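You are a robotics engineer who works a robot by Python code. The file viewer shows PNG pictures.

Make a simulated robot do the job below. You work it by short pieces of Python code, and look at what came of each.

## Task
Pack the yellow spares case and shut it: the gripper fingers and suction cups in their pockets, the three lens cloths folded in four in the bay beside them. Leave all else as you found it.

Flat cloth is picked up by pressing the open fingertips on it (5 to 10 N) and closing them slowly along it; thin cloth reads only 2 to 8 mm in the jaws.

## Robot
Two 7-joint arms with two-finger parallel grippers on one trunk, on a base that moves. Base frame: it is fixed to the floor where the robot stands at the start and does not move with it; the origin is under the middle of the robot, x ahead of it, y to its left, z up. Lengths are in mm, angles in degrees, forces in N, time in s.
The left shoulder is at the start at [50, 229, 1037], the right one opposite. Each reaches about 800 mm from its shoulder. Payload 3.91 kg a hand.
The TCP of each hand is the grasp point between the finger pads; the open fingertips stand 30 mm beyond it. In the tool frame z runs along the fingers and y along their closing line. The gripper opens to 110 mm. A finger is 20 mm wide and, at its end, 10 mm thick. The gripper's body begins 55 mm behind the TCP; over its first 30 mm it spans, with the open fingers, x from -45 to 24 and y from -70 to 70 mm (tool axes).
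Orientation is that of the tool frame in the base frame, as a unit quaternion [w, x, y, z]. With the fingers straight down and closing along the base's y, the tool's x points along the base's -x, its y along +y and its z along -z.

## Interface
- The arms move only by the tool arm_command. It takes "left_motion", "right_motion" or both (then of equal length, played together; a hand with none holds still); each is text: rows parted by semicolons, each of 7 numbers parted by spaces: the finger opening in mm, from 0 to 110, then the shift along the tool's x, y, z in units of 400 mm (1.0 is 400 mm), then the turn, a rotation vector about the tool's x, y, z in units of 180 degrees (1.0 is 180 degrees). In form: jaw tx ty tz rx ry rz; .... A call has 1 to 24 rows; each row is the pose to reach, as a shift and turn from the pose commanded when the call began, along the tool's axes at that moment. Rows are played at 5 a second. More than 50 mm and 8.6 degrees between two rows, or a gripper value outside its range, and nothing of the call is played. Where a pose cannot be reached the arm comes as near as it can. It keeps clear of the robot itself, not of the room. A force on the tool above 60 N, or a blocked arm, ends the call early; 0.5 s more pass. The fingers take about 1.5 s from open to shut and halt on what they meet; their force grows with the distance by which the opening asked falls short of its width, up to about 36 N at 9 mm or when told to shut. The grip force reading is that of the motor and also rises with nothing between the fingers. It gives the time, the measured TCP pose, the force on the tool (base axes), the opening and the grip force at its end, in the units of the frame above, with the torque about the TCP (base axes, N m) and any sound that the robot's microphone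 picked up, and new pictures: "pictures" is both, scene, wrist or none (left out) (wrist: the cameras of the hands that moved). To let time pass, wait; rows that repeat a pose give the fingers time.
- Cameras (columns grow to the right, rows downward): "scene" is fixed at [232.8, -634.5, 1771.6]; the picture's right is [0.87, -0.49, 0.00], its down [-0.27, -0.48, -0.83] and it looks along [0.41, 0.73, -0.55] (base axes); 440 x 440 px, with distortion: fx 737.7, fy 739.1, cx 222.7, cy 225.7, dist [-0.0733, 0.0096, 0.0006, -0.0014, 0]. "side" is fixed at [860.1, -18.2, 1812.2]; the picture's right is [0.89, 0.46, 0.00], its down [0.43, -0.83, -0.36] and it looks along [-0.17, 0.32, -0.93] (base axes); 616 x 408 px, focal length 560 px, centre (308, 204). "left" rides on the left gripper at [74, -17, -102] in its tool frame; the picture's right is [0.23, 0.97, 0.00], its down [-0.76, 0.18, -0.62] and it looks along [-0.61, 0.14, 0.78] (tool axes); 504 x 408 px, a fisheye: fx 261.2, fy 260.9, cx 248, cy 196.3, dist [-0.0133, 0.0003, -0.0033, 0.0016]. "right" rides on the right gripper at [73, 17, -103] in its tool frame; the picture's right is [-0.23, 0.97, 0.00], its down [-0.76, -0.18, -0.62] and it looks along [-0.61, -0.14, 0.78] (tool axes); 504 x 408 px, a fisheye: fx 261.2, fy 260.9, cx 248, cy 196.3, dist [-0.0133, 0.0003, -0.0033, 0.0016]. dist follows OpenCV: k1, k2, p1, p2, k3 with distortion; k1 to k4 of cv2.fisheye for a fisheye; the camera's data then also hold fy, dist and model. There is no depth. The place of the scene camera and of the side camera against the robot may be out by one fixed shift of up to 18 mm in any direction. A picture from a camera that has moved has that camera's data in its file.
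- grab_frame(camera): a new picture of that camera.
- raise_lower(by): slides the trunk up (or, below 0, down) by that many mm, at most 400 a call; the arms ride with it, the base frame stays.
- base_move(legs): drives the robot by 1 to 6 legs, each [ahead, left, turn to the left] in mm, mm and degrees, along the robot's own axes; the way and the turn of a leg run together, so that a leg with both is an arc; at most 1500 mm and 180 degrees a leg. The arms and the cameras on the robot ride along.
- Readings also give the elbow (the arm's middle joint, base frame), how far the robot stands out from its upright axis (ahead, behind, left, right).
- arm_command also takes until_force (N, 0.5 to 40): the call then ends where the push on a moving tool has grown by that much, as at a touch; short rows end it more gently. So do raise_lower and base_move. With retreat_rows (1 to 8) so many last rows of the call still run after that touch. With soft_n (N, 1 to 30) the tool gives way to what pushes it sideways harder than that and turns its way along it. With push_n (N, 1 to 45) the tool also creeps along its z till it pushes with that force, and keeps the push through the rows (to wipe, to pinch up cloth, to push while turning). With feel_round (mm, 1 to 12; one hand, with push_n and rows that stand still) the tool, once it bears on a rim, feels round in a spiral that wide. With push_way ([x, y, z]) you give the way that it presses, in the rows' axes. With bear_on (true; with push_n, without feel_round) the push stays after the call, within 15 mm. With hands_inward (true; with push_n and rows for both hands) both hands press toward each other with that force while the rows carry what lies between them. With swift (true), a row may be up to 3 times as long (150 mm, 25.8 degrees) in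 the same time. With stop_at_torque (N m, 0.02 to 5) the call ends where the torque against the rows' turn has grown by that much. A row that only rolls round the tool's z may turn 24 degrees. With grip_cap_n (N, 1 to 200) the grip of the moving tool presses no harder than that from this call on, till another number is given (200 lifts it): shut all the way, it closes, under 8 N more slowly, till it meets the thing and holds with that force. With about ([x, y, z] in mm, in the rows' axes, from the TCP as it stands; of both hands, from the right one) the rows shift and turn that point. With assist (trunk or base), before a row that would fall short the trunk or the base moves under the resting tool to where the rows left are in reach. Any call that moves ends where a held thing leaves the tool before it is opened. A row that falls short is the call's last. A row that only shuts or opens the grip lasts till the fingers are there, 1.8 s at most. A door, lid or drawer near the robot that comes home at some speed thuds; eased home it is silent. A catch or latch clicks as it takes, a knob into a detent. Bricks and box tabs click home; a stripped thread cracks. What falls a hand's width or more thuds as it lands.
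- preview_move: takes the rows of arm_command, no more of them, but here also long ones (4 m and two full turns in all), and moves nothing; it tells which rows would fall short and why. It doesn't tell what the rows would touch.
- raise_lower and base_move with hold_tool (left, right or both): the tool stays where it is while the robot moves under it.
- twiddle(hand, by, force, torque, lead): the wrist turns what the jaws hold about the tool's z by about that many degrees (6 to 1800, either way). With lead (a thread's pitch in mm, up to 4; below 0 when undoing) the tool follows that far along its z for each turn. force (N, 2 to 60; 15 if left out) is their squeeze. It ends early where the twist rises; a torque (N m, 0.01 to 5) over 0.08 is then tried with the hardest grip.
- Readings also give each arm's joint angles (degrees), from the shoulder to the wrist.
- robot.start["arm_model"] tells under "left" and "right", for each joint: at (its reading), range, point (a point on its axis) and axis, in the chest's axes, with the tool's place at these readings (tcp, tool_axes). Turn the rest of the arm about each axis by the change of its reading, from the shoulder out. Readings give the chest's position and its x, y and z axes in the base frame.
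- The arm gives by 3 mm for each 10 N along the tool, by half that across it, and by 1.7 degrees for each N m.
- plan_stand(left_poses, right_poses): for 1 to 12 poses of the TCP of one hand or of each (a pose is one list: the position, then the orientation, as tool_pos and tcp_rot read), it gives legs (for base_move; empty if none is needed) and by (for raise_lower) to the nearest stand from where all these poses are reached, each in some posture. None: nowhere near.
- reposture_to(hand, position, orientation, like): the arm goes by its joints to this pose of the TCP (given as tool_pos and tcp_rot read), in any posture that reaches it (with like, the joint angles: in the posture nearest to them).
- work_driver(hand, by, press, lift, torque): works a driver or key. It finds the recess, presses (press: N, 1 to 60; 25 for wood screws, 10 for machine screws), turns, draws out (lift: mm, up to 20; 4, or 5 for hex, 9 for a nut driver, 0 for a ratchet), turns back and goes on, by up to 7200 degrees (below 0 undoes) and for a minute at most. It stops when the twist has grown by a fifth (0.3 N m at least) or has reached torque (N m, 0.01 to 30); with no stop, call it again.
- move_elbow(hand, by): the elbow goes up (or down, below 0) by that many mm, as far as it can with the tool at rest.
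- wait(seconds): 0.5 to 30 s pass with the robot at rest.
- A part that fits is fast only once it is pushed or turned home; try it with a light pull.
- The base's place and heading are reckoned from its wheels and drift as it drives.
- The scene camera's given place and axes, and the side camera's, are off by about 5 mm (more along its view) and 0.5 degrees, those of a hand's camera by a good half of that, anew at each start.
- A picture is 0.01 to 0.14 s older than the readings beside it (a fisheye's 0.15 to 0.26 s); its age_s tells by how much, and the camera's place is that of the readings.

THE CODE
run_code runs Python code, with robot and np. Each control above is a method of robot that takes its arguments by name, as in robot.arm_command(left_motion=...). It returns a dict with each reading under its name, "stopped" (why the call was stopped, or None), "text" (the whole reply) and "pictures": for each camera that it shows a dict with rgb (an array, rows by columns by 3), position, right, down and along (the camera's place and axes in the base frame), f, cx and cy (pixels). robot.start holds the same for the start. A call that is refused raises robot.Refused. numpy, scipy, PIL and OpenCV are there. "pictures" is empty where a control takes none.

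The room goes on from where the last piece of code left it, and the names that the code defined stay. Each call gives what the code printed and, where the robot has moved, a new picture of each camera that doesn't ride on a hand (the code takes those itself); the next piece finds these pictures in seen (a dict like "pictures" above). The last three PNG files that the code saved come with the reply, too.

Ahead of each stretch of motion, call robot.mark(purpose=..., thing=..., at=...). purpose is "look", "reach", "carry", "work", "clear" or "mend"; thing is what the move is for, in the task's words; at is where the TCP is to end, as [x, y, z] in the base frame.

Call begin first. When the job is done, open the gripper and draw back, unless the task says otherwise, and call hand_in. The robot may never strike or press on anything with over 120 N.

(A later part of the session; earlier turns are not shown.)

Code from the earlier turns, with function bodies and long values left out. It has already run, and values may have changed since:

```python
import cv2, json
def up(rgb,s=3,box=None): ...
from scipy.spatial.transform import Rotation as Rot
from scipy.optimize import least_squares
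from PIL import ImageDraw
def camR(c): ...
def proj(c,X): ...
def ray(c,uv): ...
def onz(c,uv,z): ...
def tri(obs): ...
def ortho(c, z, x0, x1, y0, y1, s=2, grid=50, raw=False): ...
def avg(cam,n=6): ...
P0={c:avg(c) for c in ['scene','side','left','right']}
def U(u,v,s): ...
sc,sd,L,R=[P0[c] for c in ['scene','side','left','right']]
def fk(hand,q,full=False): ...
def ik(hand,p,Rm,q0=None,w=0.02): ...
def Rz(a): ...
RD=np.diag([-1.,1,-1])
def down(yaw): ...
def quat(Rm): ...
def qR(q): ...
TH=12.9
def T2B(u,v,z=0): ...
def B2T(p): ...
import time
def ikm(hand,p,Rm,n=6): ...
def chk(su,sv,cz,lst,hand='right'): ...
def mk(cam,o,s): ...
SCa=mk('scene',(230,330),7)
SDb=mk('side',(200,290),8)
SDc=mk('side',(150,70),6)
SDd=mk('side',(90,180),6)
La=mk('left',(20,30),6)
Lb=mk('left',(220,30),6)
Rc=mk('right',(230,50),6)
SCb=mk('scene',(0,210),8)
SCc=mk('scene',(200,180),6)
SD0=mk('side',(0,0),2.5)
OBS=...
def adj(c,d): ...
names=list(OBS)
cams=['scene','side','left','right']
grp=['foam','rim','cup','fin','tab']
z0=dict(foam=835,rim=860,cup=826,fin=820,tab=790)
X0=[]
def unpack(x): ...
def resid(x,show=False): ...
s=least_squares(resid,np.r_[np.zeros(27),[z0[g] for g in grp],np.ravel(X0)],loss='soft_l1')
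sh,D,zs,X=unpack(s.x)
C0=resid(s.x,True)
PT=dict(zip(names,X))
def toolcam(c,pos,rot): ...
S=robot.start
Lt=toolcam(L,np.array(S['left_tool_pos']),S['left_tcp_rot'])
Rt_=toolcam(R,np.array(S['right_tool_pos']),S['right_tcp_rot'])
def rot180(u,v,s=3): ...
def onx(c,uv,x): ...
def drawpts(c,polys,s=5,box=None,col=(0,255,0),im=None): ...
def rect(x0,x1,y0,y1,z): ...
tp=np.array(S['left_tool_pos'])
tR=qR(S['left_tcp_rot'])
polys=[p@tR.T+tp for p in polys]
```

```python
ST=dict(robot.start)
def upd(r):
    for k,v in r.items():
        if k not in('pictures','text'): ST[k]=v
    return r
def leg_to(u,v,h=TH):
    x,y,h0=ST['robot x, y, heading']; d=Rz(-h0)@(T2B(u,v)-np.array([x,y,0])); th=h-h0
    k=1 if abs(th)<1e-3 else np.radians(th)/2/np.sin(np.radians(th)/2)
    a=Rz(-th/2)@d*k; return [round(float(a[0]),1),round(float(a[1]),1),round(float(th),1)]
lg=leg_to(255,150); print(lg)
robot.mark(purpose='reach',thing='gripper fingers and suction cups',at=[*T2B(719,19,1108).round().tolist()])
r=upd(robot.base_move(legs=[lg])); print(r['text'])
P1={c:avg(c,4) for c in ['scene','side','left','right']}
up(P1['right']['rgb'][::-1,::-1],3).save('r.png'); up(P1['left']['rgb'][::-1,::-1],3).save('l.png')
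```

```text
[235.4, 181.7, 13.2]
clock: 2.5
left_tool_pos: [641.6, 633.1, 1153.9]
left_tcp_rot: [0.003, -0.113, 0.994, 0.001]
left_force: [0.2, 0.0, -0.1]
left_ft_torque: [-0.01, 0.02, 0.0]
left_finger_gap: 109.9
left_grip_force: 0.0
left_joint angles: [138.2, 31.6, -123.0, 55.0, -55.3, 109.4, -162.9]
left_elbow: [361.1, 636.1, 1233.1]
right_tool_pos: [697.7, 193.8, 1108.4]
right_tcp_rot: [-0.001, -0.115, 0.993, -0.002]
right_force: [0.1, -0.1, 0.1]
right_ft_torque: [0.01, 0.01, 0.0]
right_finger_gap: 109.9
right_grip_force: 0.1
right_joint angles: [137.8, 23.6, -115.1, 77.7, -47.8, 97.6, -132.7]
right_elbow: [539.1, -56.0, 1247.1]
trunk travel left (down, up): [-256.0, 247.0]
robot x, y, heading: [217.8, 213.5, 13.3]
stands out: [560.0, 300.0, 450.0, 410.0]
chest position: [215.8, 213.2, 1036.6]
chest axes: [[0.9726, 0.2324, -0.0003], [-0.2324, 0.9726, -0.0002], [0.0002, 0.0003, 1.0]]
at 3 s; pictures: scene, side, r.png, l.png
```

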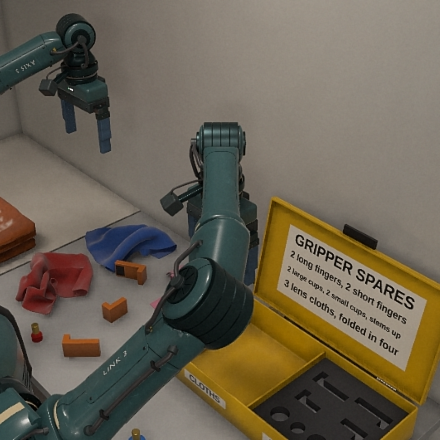

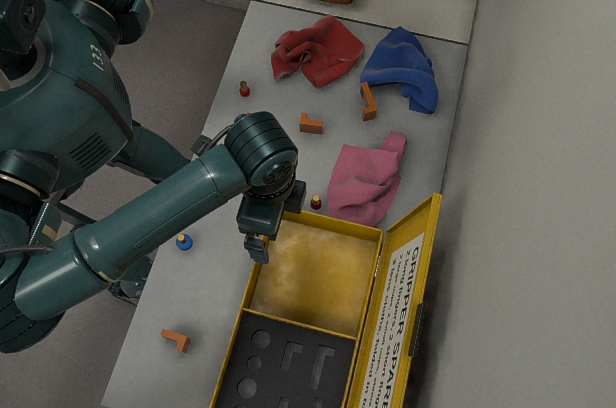

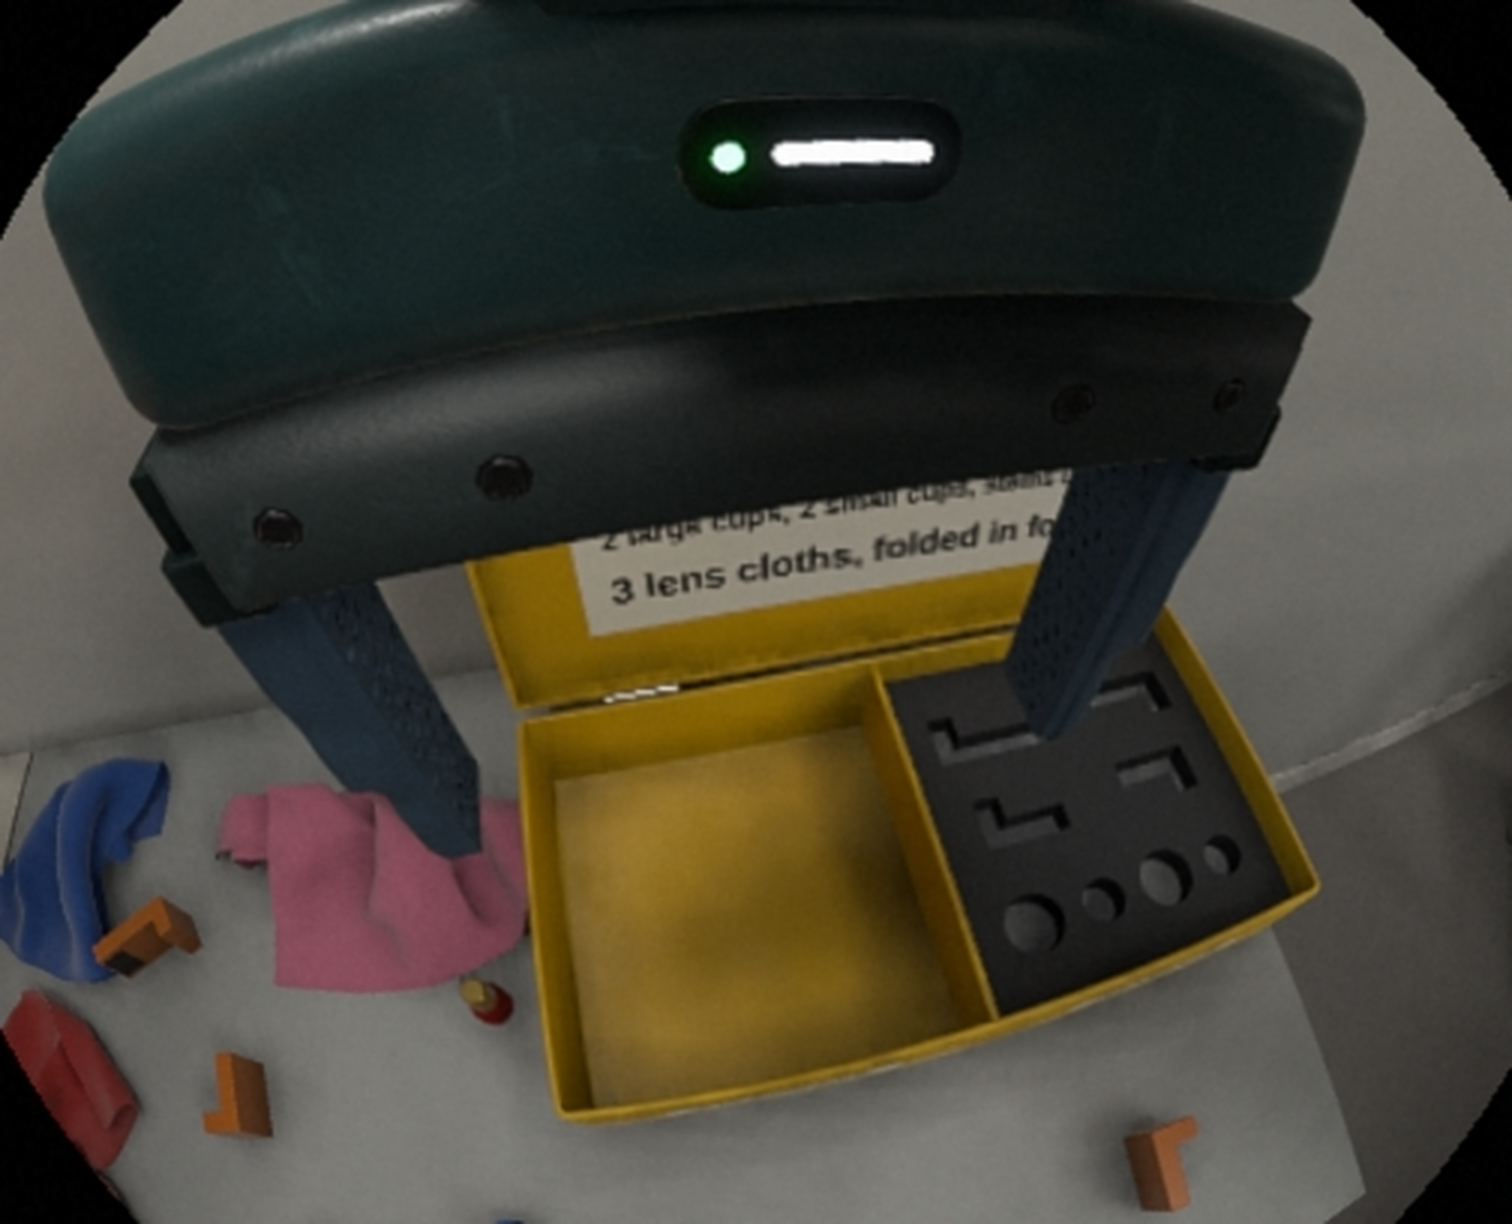

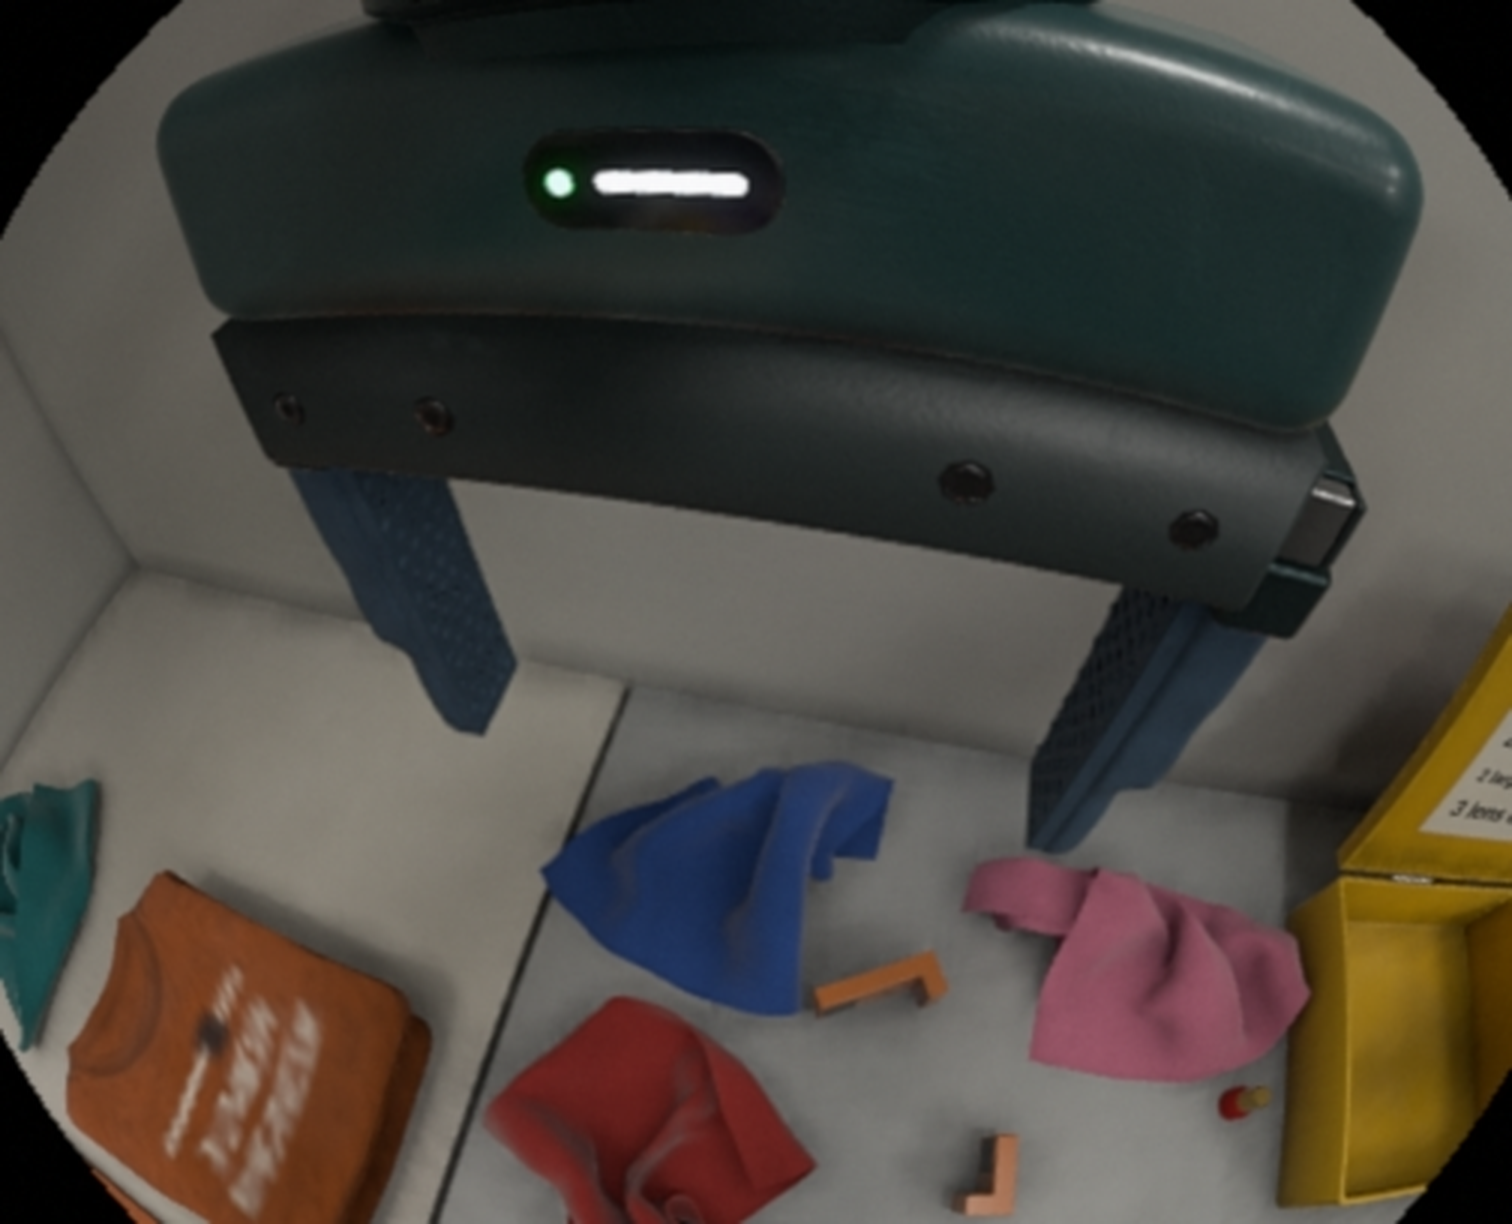

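```python
from scipy.ndimage import map_coordinates, gaussian_filter
# everything below is in the table frame (u ahead, v left)
def camT(c):
    c=dict(c)
    for k in('position','right','down','along'): c[k]=B2T(c[k])
    return c
def Lpoly(L_,t,f,tf=None):
    tf=tf or t  # corner at origin, bar along +x, foot along +y
    return np.array([[0,0],[L_,0],[L_,t],[tf,t],[tf,f],[0,f],[0,0]],float)
def place(poly,u,v,phi,z):
    p=np.c_[poly,np.zeros(len(poly))]@Rz(phi).T; return p+[u,v,z]
def circ(u,v,z,r,n=24): a=np.linspace(0,2*np.pi,n+1); return np.c_[u+r*np.cos(a),v+r*np.sin(a),np.full(n+1,z)]
def samples(polys,step=3,ns=None):
    Pn=[];Tn=[];k=0;out=[]
    for pl in polys:
        for a,b in zip(pl[:-1],pl[1:]):
            n=ns[k] if ns is not None else max(1,int(np.linalg.norm(b-a)/step)-1); out.append(n); k+=1
            t=(np.arange(n)+1)/(n+1); Pn.append(a+np.outer(t,b-a)); Tn.append(np.tile((b-a)/np.linalg.norm(b-a),(n,1)))
    return np.vstack(Pn),np.vstack(Tn),out
def prep(c):
    if '_g' not in c: c['_g']=gaussian_filter(np.sqrt(c['rgb'].astype(float)+4)*10,(0.6,0.6,0))
    return c['_g']
def edge_meas(c,Pn,Tn,rg=3,mask=None,thr=1.2):
    g=prep(c); uv=proj(c,Pn); t=proj(c,Pn+0.5*Tn)-uv; t/=np.linalg.norm(t,axis=1)[:,None]+1e-9; n=np.c_[-t[:,1],t[:,0]]
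    o=np.arange(-rg-.5,rg+.51,0.25); prof=0
    for dt in(-.7,0,.7):
        q=uv[:,None]+o[None,:,None]*n[:,None]+dt*t[:,None]
        prof=prof+np.stack([map_coordinates(g[...,k],[q[...,1],q[...,0]],order=1,mode='nearest') for k in range(3)],-1)/3
    gr=np.linalg.norm(prof[:,4:]-prof[:,:-4],axis=-1); oo=o[2:-2]
    pk=np.zeros_like(gr,bool); pk[:,1:-1]=(gr[:,1:-1]>=gr[:,:-2])&(gr[:,1:-1]>=gr[:,2:])
    sc_=np.where(pk,np.minimum(gr,8)*np.exp(-(oo/(rg*0.7))**2),0); j=np.clip(sc_.argmax(1),1,len(oo)-2); i=np.arange(len(uv))
    a,b,d=gr[i,j-1],gr[i,j],gr[i,j+1]; off=oo[j]+0.25*np.clip((a-d)/(2*(a-2*b+d)-1e-9),-1,1)
    ok=(sc_.max(1)>0)&(b>thr)&(uv[:,0]>4)&(uv[:,1]>4)&(uv[:,0]<g.shape[1]-5)&(uv[:,1]<g.shape[0]-5)
    if mask is not None:
        ok&=~mask[np.clip(uv[:,1].round().astype(int),0,g.shape[0]-1),np.clip(uv[:,0].round().astype(int),0,g.shape[1]-1)]
    return uv+off[:,None]*n,n,ok
def efit(model,x0,sig,rgs=(4,3,2,1.5),step=3,px=0.5):
    # model(x)-> list of (cam,polys,mask)
    x0=np.array(x0,float); x=x0.copy(); sig=np.array(sig,float)
    for rg in rgs:
        M=[]
        for c,polys,mask in model(x):
            Pn,Tn,ns=samples(polys,step); M.append((ns,)+edge_meas(c,Pn,Tn,rg,mask))
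        def res(x):
            r=[(x-x0)/sig]
            for (c,polys,mask),(ns,tg,n,ok) in zip(model(x),M):
                Pn=samples(polys,step,ns)[0]; r.append((((proj(c,Pn)-tg)*n).sum(1))[ok]/px)
            return np.concatenate(r)
        s=least_squares(res,x,loss='cauchy',x_scale=sig,max_nfev=15); x=s.x
    r=s.fun[len(x):]*px; return x,(len(r),round(float(np.median(np.abs(r))),2))
def pockets(g):
    z=844.5; t,f,Ll,Ls,rb,rs=g[:6]; p=g[6:]
    return [place(Lpoly(Ll,t,f),p[0],p[1],-90+p[16],z),place(Lpoly(Ll,t,f),p[2],p[3],90+p[16],z),place(Lpoly(Ls,t,f),p[4],p[5],-90+p[16],z),place(Lpoly(Ls,t,f),p[6],p[7],90+p[16],z),
            circ(p[8],p[9],z,rb),circ(p[10],p[11],z,rs),circ(p[12],p[13],z,rb),circ(p[14],p[15],z,rs)]
G0=[14.3,28.7,72,48,17,13, 819.7,-90.2,847.1,-245.5,765.9,-98.1,793.8,-235.5,720.9,-107.2,721.1,-147.9,721.3,-188.3,720.8,-229.2,0]
CS=camT(C0['scene']); CD=camT(C0['side'])
def boxmask(c,boxes,pad=3):
    m=np.zeros(c['rgb'].shape[:2],np.uint8)
    for V in boxes:
        V=np.array(V); pts=np.vstack([a+np.outer(np.linspace(0,1,8),b-a) for i,a in enumerate(V) for b in V[i+1:]])
        cv2.fillConvexPoly(m,cv2.convexHull(proj(c,pts).round().astype(np.int32)),1)
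    return cv2.dilate(m,np.ones((2*pad+1,2*pad+1),np.uint8))>0
def box(x0,x1,y0,y1,z0,z1): return np.array([[x,y,z] for x in(x0,x1) for y in(y0,y1) for z in(z0,z1)],float)
def gripboxes(gap):
    h=gap/2; return [box(-24,25,-56,56,-100,-54),box(-10,10,h,h+10,0,30),box(-10,10,-h-10,-h,0,30),box(-10,10,h,h+15,-55,3),box(-10,10,-h-15,-h,-55,3)]
def pose(hand): return B2T(ST[hand+'_tool_pos']),Rz(-TH)@qR(ST[hand+'_tcp_rot'])
MOUNT={'left':np.zeros(6),'right':np.zeros(6)}
def shot(hand,c=None):
    c=c or avg(hand,4); prep(c); p,Rm=pose(hand)
    return dict(hand=hand,tc=toolcam(c,np.array(ST[hand+'_tool_pos']),ST[hand+'_tcp_rot']),p=p,R=Rm,gap=ST[hand+'_finger_gap'])
def tcam(s,m=None): return adj(s['tc'],MOUNT[s['hand']] if m is None else m)
def wcam(s,d=np.zeros(6),m=None):
    c=tcam(s,m); Rm=Rot.from_rotvec(np.radians(d[3:6])).as_matrix()@s['R']; c['position']=s['p']+d[:3]+Rm@c['position']
    for k in('right','down','along'): c[k]=Rm@c[k]
    return c
sR1=shot('right',P1['right']); sL1=shot('left',P1['left'])
mk1=boxmask(tcam(sR1),gripboxes(110))
prep(CS);prep(CD)
def mdl(x): 
    pk_=pockets(x[:23]); return [(adj(CS,np.r_[x[29:32],0,0,0]),pk_,None),(CD,pk_,None),(wcam(sR1,x[23:29]),pk_,mk1)]
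x0=np.r_[G0,np.zeros(9)]
im=drawpts(wcam(sR1),pockets(G0),8,(50,70,210,210)); im.rotate(180).save('a.png')
def mdl2(x): return [(wcam(sR1,x),pockets(G0),mk1)]
d,q=efit(mdl2,np.zeros(6),[8,8,4,.5,.5,.7],rgs=(7,6,4,3,2)); print(d.round(2),q)
x0[23:29]=d
x,q=efit(mdl,x0,[1]*22+[.5]+[4,4,3,.4,.4,.5,1,1,1],rgs=(2.5,2,1.5)); print(x.round(2),q); G=x[:23]; dR1=x[23:29]
drawpts(wcam(sR1,dR1),pockets(G),8,(50,70,210,210)).rotate(180).save('b.png')
drawpts(CD,pockets(G),8,(200,290,380,408)).save('c.png')
```

```text
[-1.94 -5.92  1.57  0.6   0.28  0.12] (250, 0.26)
[ 1.4910e+01  2.8490e+01  7.2600e+01  4.8590e+01  1.6460e+01  1.2340e+01
  8.1981e+02 -8.9480e+01  8.4761e+02 -2.4606e+02  7.6613e+02 -9.7360e+01
  7.9397e+02 -2.3603e+02  7.2136e+02 -1.0672e+02  7.2128e+02 -1.4760e+02
  7.2101e+02 -1.8830e+02  7.2081e+02 -2.2952e+02 -3.4000e-01 -2.0600e+00
 -4.6900e+00  1.7400e+00  4.6000e-01  2.2000e-01  5.0000e-02  1.6000e-01
 -8.0000e-02  2.7000e-01] (675, 0.15)
at 3 s; pictures: a.png, b.png, c.png
```

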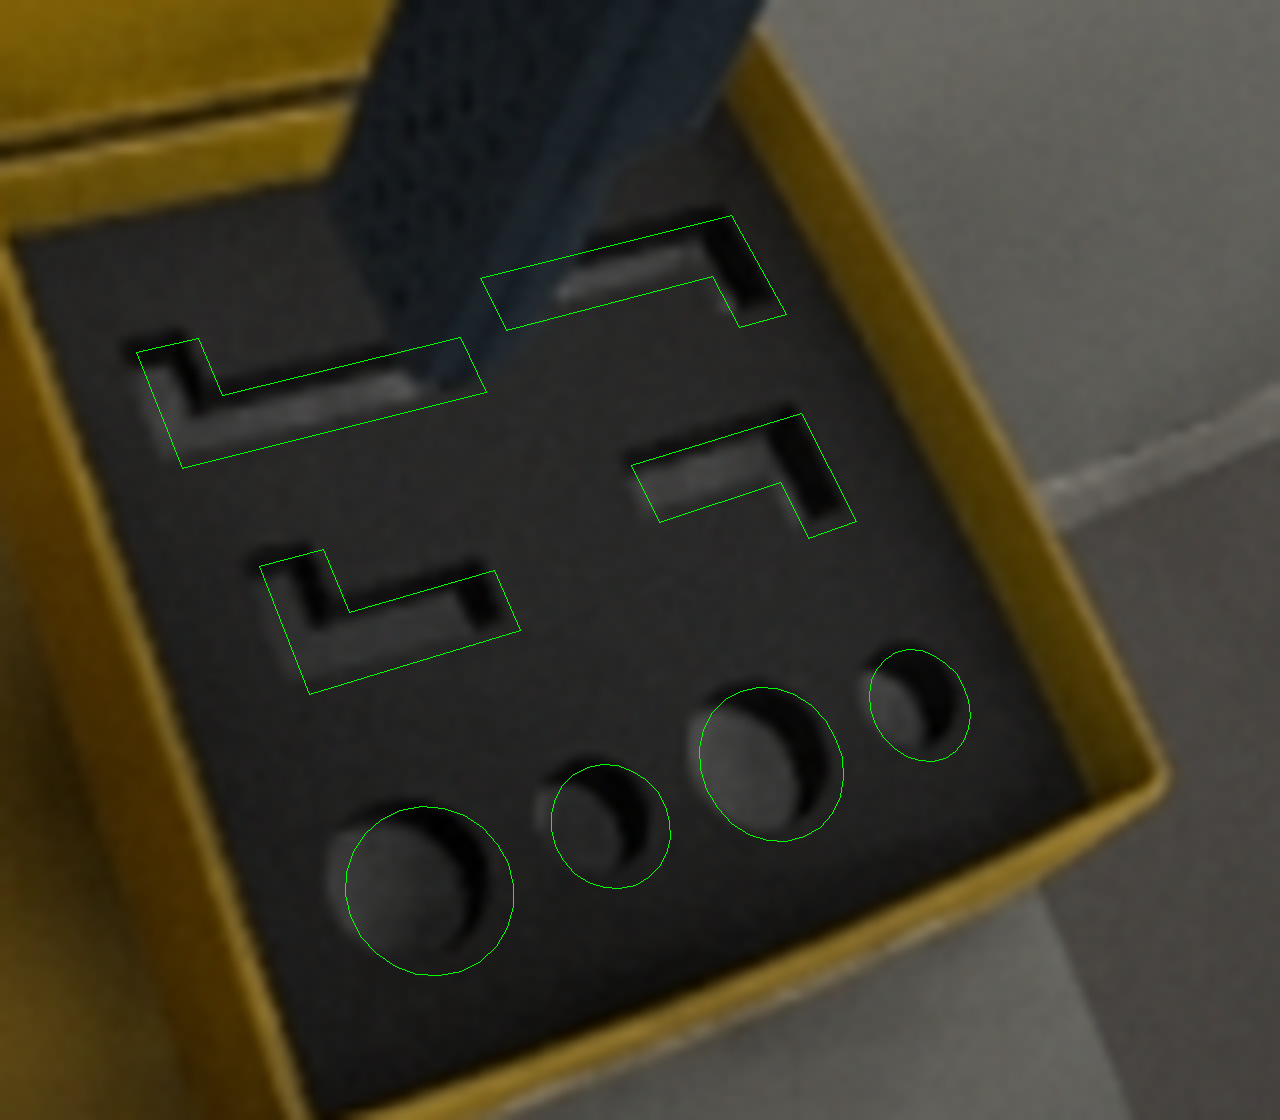

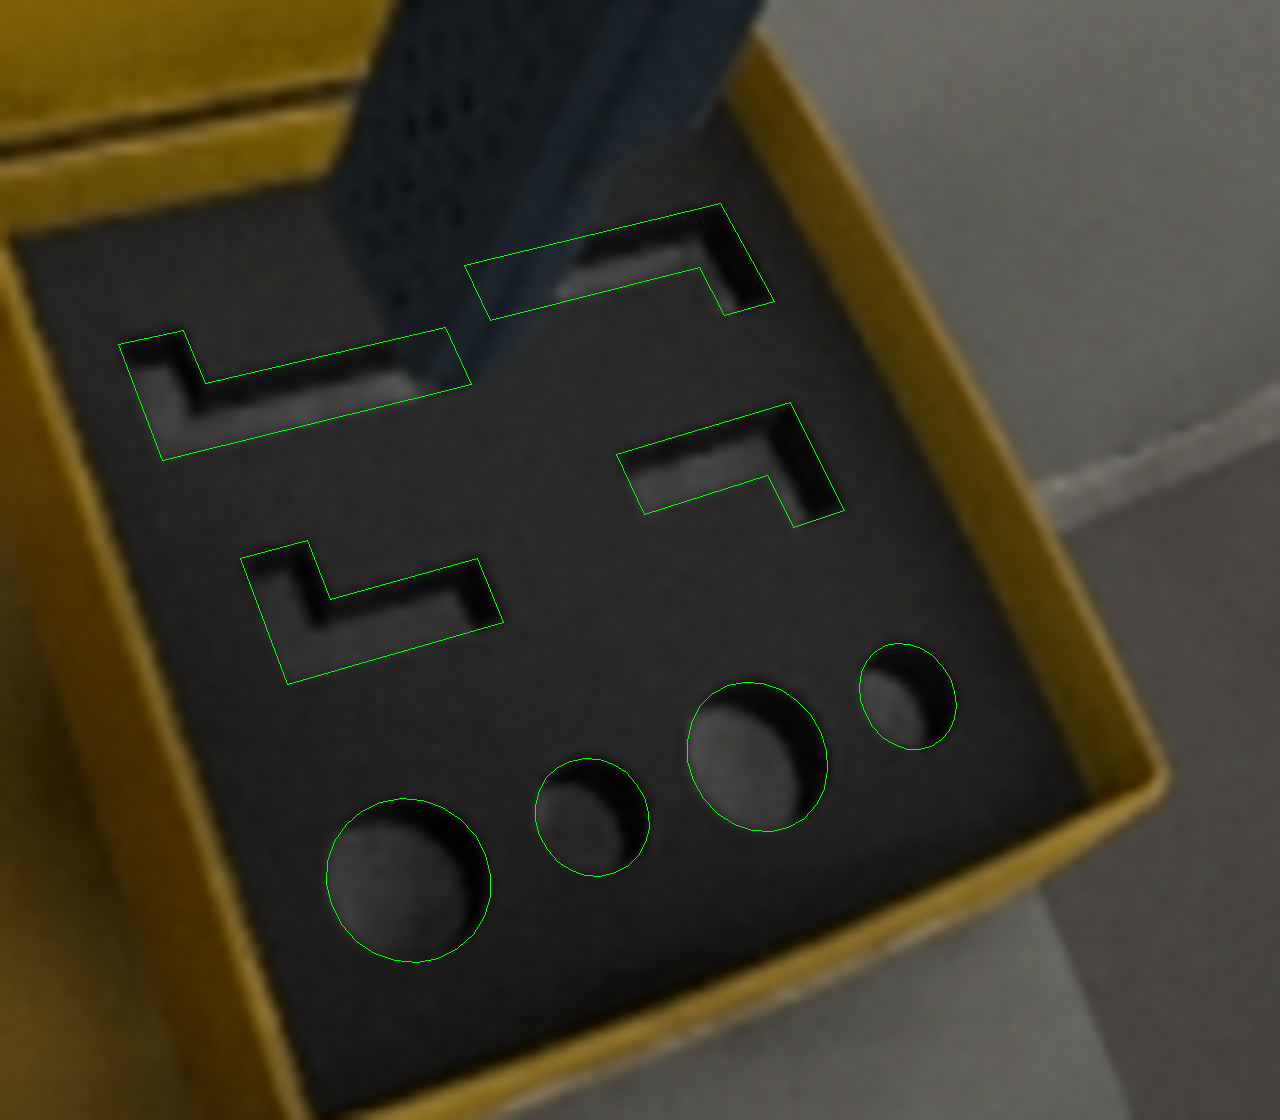

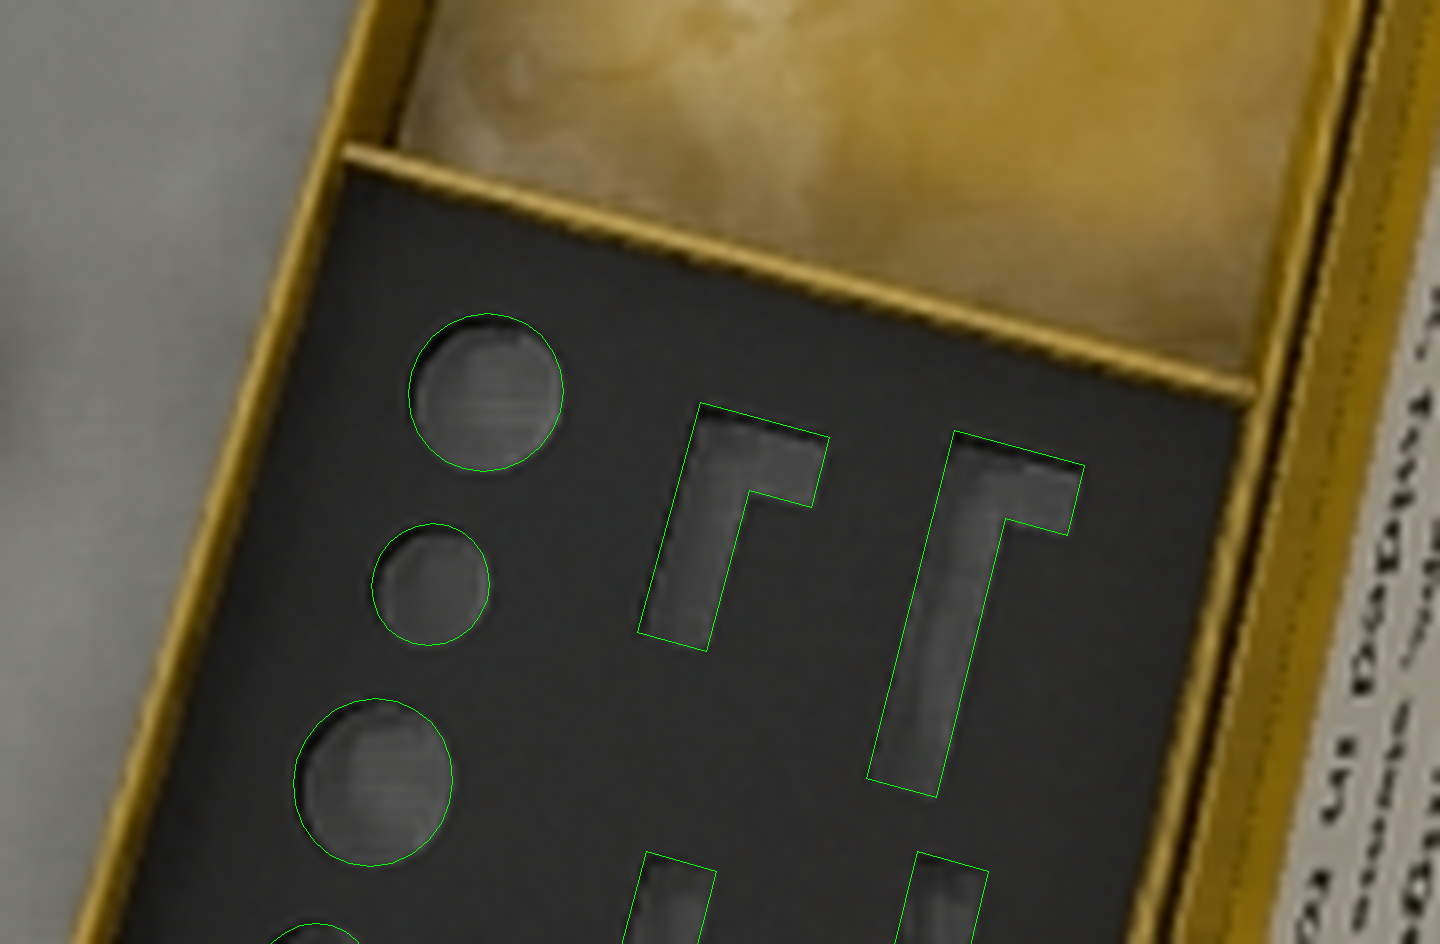

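```python
from scipy.spatial.transform import Slerp
JAW={'left':110.,'right':110.}
def yawof(Rm): M=Rm@RD.T; return np.degrees(np.arctan2(M[1,0],M[0,0]))
def dense(hand,wps,rnd=0.35,K=40):
    p0,R0=pose(hand); Ps=[p0];Rs=[R0];Js=[JAW[hand]]
    for w in wps:
        Ps.append(np.array(w[0],float) if w[0] is not None else Ps[-1])
        o=w[1] if len(w)>1 else None
        Rs.append(Rs[-1] if o is None else (down(o) if np.isscalar(o) else np.array(o)))
        Js.append(Js[-1] if len(w)<3 or w[2] is None else w[2])
    n=len(Ps)-1; t=np.linspace(0,n,n*K+1); Ps=np.array(Ps)
    Pd=np.stack([np.interp(t,range(n+1),Ps[:,k]) for k in range(3)],1); Jd=np.interp(t,range(n+1),Js)
    m=int(rnd*K)
    if m:
        for i in range(1,n):
            a,b,c=Pd[i*K-m].copy(),Ps[i],Pd[i*K+m].copy(); s=np.linspace(0,1,2*m+1)[:,None]; Pd[i*K-m:i*K+m+1]=(1-s)**2*a+2*s*(1-s)*b+s*s*c
    return Pd,Slerp(range(n+1),Rot.from_matrix(np.array(Rs))),Jd,t
def plan(paths,v=42,w=7.6,rnd=0.35,ease=True,jv=22):
    Dn={h:dense(h,wp,rnd) for h,wp in paths.items()}; cost=0
    for h,(Pd,sl,Jd,t) in Dn.items():
        Rd=sl(t); c=np.maximum(np.linalg.norm(np.diff(Pd,axis=0),axis=1)/v,np.degrees((Rd[:-1].inv()*Rd[1:]).magnitude())/w)
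        cost=np.maximum(cost,np.maximum(c,np.abs(np.diff(Jd))/jv))
    S_=np.r_[0,np.cumsum(cost+1e-6)]; tot=S_[-1]
    if ease and tot>1.2:
        n=int(np.ceil(tot+1)); st=np.ones(n); st[0]=st[-1]=0.5
    else: n=max(1,int(np.ceil(tot-1e-3))); st=np.ones(n)
    s=np.cumsum(st)/st.sum()*tot; out={}
    for h,(Pd,sl,Jd,t) in Dn.items():
        ti=np.clip(np.interp(s,S_,t),0,t[-1]); out[h]=[(np.array([np.interp(a,t,Pd[:,k]) for k in range(3)]),sl(a).as_matrix(),float(np.interp(a,t,Jd))) for a in ti]
    return out
def rowtxt(hand,rows):
    p0,R0=pose(hand); L_=[]
    for p,Rm,j in rows:
        d=R0.T@(p-p0)/400; rv=np.degrees(Rot.from_matrix(R0.T@Rm).as_rotvec())/180
        L_.append(' '.join([f'{np.clip(j,0,110):.1f}']+[f'{a:.5f}' for a in np.r_[d,rv]]))
    return '; '.join(L_)
def stat(hs=('left','right')):
    for h in hs:
        p,Rm=pose(h); print(h,p.round(1),'yaw',round(yawof(Rm),1),'tilt',round(np.degrees(np.arccos(-Rm[2,2].clip(-1,1))),1),'F',B2T(ST[h+'_force']).round(1),'gap',ST[h+'_finger_gap'],'grip',ST[h+'_grip_force'],'q',np.round(ST[h+'_joint angles']).astype(int).tolist(),'elb',B2T(ST[h+'_elbow']).round())
def play(rows,quiet=False,**kw):
    n=len(next(iter(rows.values()))); k=int(np.ceil(n/24)); b=np.linspace(0,n,k+1).round().astype(int)
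    for a,e in zip(b[:-1],b[1:]):
        r=upd(robot.arm_command(**{h+'_motion':rowtxt(h,rw[a:e]) for h,rw in rows.items()},**kw))
        for h,rw in rows.items(): JAW[h]=rw[e-1][2]
        extra=[l for l in r['text'].split('\n') if not any(l.startswith(s) for s in('clock','left_','right_','trunk travel','robot x','stands out','chest '))]
        if extra: print('  >>',extra)
        if r['stopped']: print('STOPPED',r['stopped']); break
    if not quiet: stat(rows.keys())
    return r
def prev(rows):
    n=len(next(iter(rows.values()))); idx=np.unique(np.linspace(0,n-1,min(n,24)).round().astype(int))
    r=robot.preview_move(**{h+'_motion':rowtxt(h,[rw[i] for i in idx]) for h,rw in rows.items()}); print('preview',n,'rows:',r['text']); return r
def mark(purpose,thing,p): robot.mark(purpose=purpose,thing=thing,at=[round(float(a),1) for a in T2B(*p)])
def hold(hand,jaw,n=1): p,Rm=pose(hand); return [(p,Rm,jaw)]*n
OFF=np.array([-2,-4.5,1.5])   # true minus told
PART={'short1':(596.1,-133.1,177.5,46),'short2':(676.4,318.3,6.5,46),'long1':(554.2,298.8,-41.5,70),'long2':(820.1,387.3,120,70)}
def gpt(name):
    u,v,phi,L_=PART[name]; a=29 if L_==46 else 35; return np.array([u,v,0])+Rz(phi)@[a,6,0]
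g=gpt('short1')+[0,0,895]-OFF
rows=plan({'right':[([640,-70,990],-1,70),(g,-2.5,40)]}); r=prev(rows); print(r.keys())
```

```text
preview 9 rows: every row is in reach
dict_keys(['stopped', 'text', 'every row is in reach', 'pictures'])
at 3 s; pictures: scene, side
```

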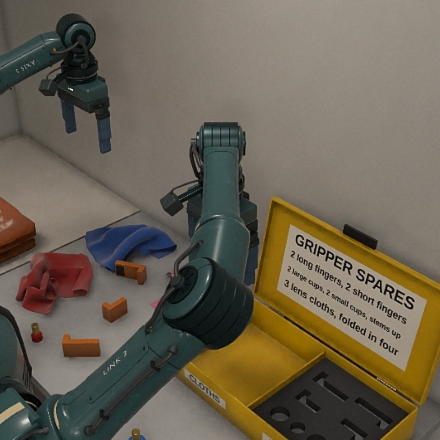

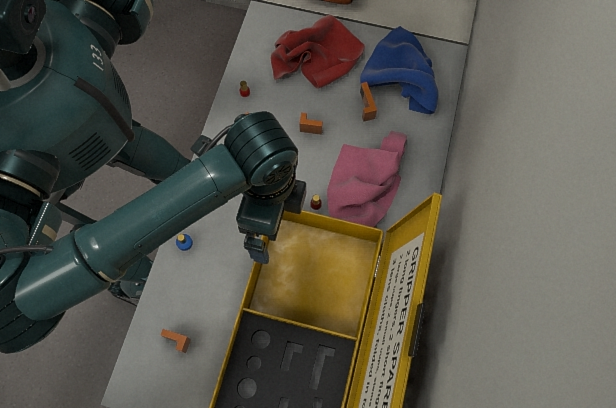

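```python
mark('reach','short gripper finger',g)
r=play(rows); time.sleep(0.3)
s=shot('right'); sR2=s
def prism(poly,u,v,phi,zt,h=35):
    top=place(poly,u,v,phi,zt); return top,top-[0,0,h]
def show(s,polys,d=np.zeros(6),fn='a.png',bx=(130,40,370,240),sc_=6): drawpts(wcam(s,d),polys,sc_,bx).rotate(180).save(fn)
u,v,phi,L_=PART['short1']
show(s,list(prism(Lpoly(46,12,26),u,v,phi,832.7)),np.r_[OFF,0,0,0])
up(s['tc']['rgb'][::-1,::-1],2).save('b.png')
```

```text
>> ["right joints allow a turn about the tool's z of: [290.0, -50.0]"]
right [ 568.9 -132.4  893.3] yaw -2.3 tilt 0.3 F [ 0.2 -0.2  0.1] gap 40.6 grip 0.1 q [133, 78, -125, 135, -79, 89, -123] elb [ 381. -368. 1084.]
at 5 s; pictures: scene, side, a.png, b.png
```

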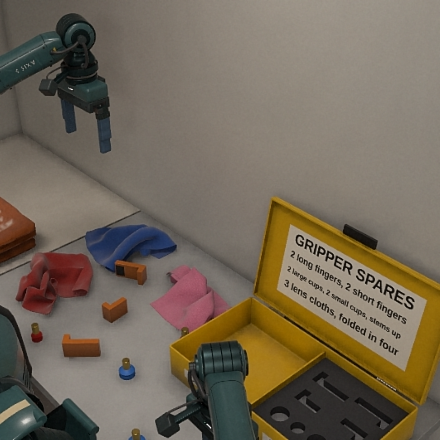

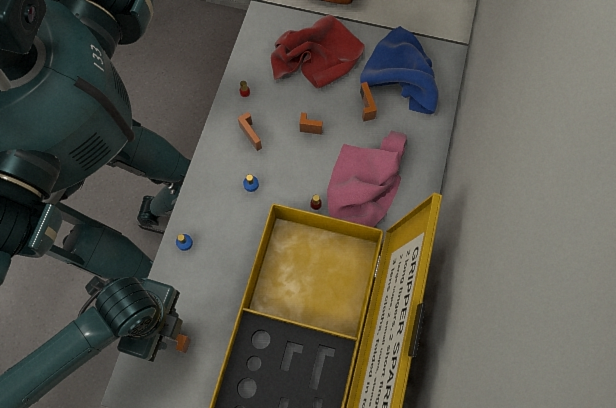

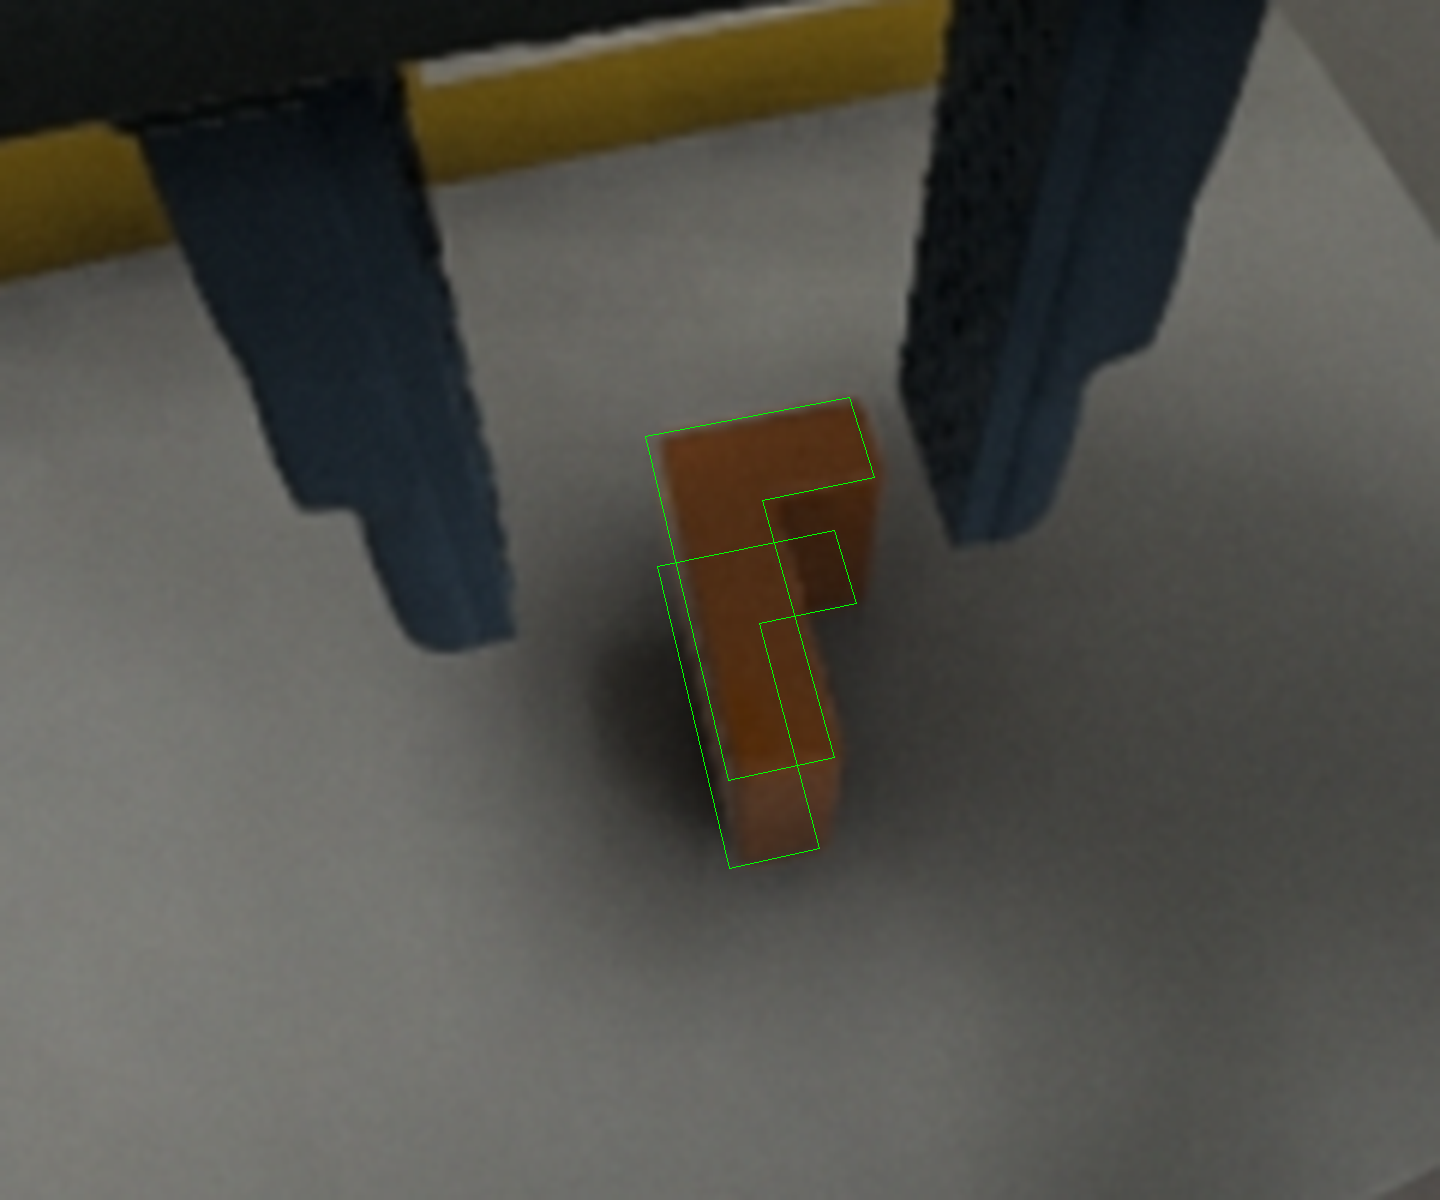

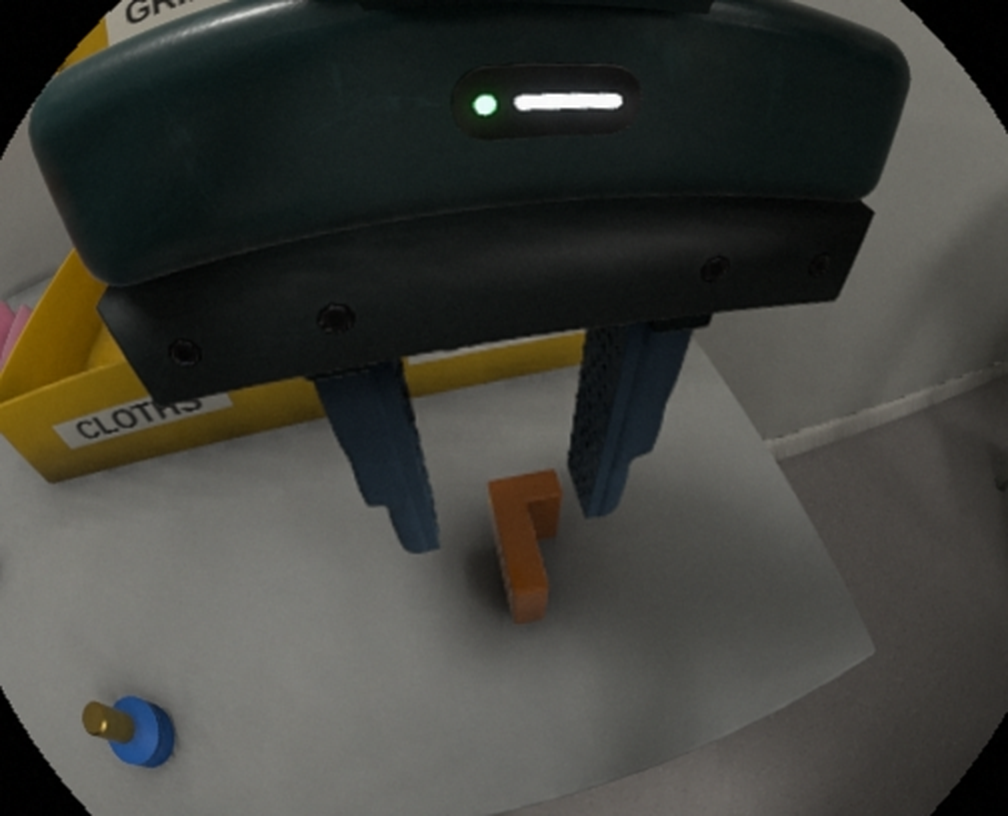

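```python
def A180(u,v,bx=(130,40,370,240),s=6): W=(bx[2]-bx[0])*s; H=(bx[3]-bx[1])*s; return U(W-1-u,H-1-v,s)+np.array(bx[:2])
def mres(x,show_=False):
    m=x[:6]; hx,hy,zt=x[6:9]; c=adj(sR2['tc'],m)
    o=[((hx,20.3,30),A180(515,636)),((hx,-20.3,30),A180(955,548)),((-hx,-20.3,30),A180(899,385)),
       ((hx,55,30),rot180(480,852)),((-hx,55,30),rot180(478,770)),((hx,-55,30),rot180(1042,738)),((-hx,-55,30),rot180(1004,665)),
       ((24,hy,-55),rot180(158,404,2)),((24,-hy,-55),rot180(836,300,2)),((24,hy,zt),rot180(98,302,2)),((24,-hy,zt),rot180(874,211,2))]
    e=np.array([proj(c,np.array(p,float))-uv for p,uv in o])
    if show_: print(e.round(1).tolist())
    w=np.array([1]*7+[.4]*4)[:,None]
    return np.r_[(e*w).ravel()/0.6,m[:3]/2.5,m[3:]/0.3,(hx-10)/0.7]
sm=least_squares(mres,np.r_[np.zeros(6),10,54,-73]); print(sm.x.round(2)); mres(sm.x,True)
MOUNT['right']=sm.x[:6]
def fitpart(s,name,zt=832.7,d0=None):
    u,v,phi,L_=PART[name]; d0=OFF if d0 is None else d0
    mk_=boxmask(tcam(s),gripboxes(s['gap']),2); c=wcam(s,np.r_[d0,0,0,0])
    def m(x): return [(c,[place(Lpoly(L_,12,26),x[0],x[1],x[2],zt)],mk_)]
    x,q=efit(m,[u,v,phi],[4,4,3],rgs=(7,5,3,2),step=2); print(name,x.round(1),q)
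    PART[name]=(x[0],x[1],x[2],L_)
    uv=proj(c,np.array([x[0],x[1],zt])+Rz(x[2])@[L_/2,8,0]).round().astype(int); bx=(uv[0]-90,uv[1]-75,uv[0]+90,uv[1]+75)
    drawpts(c,list(prism(Lpoly(L_,12,26),*x,zt)),5,bx).rotate(180).save('a.png')
fitpart(sR2,'short1')
```

```text
[-1.580e+00 -2.930e+00  3.150e+00 -1.900e-01 -3.300e-01 -1.000e-02
  9.280e+00  5.174e+01 -7.274e+01]
[[-1.0, -0.1], [0.6, 0.0], [0.6, -0.6], [0.1, -0.2], [0.6, 1.0], [0.6, 0.1], [-0.5, -0.0], [-1.7, -0.7], [-1.2, 1.0], [-0.5, -1.2], [-1.4, 1.2]]
short1 [ 596.3 -136.6  177.2] (58, 0.18)
at 5 s; pictures: a.png
```

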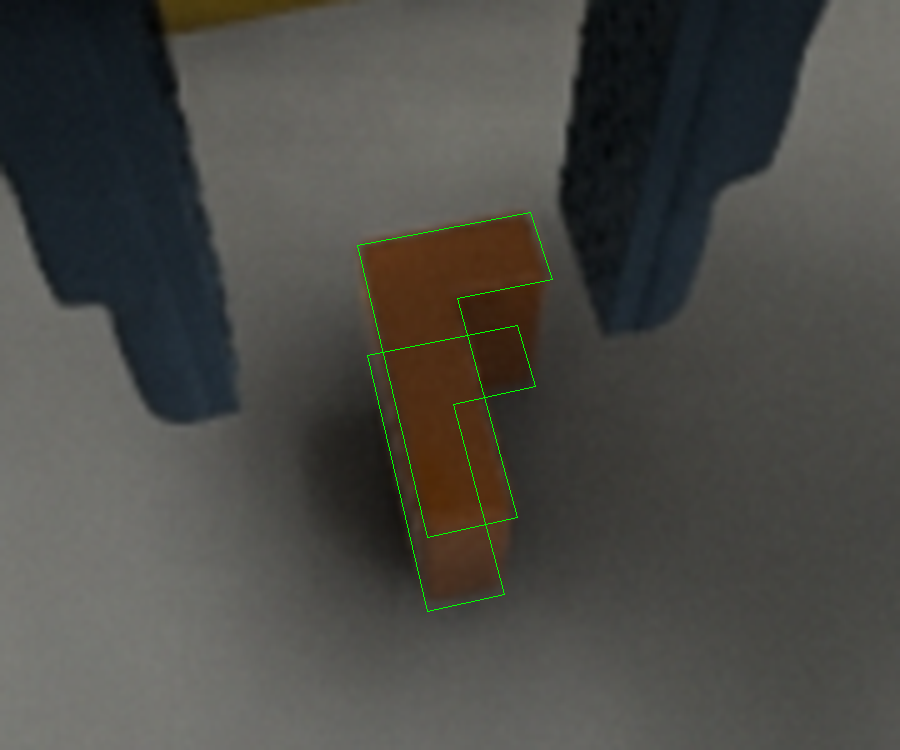

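```python
def grab(p,yaw,thing,jaw=None,hand='right'):
    mark('reach',thing,p)
    rows=plan({hand:[(p,yaw,jaw)]},v=22); rw=rows[hand]; rw.append((rw[-1][0],rw[-1][1],0))
    r=play(rows); time.sleep(0.3); return shot(hand)
g=gpt('short1')+[0,0,849.5]-OFF
sG=grab(g,PART['short1'][2]-180,'short gripper finger',30)
u,v,phi,L_=PART['short1']
show(sG,list(prism(Lpoly(46,12,26),u,v,phi,832.7)),np.r_[OFF,0,0,0])
```

```text
>> ["right joints allow a turn about the tool's z of: [290.0, -50.0]"]
right [ 568.8 -137.4  847.8] yaw -3.0 tilt 0.3 F [ 0.3 -0.3  0.1] gap 10.8 grip 35.8 q [119, 80, -121, 136, -88, 85, -122] elb [ 382. -370. 1065.]
at 7 s; pictures: scene, side, a.png
```

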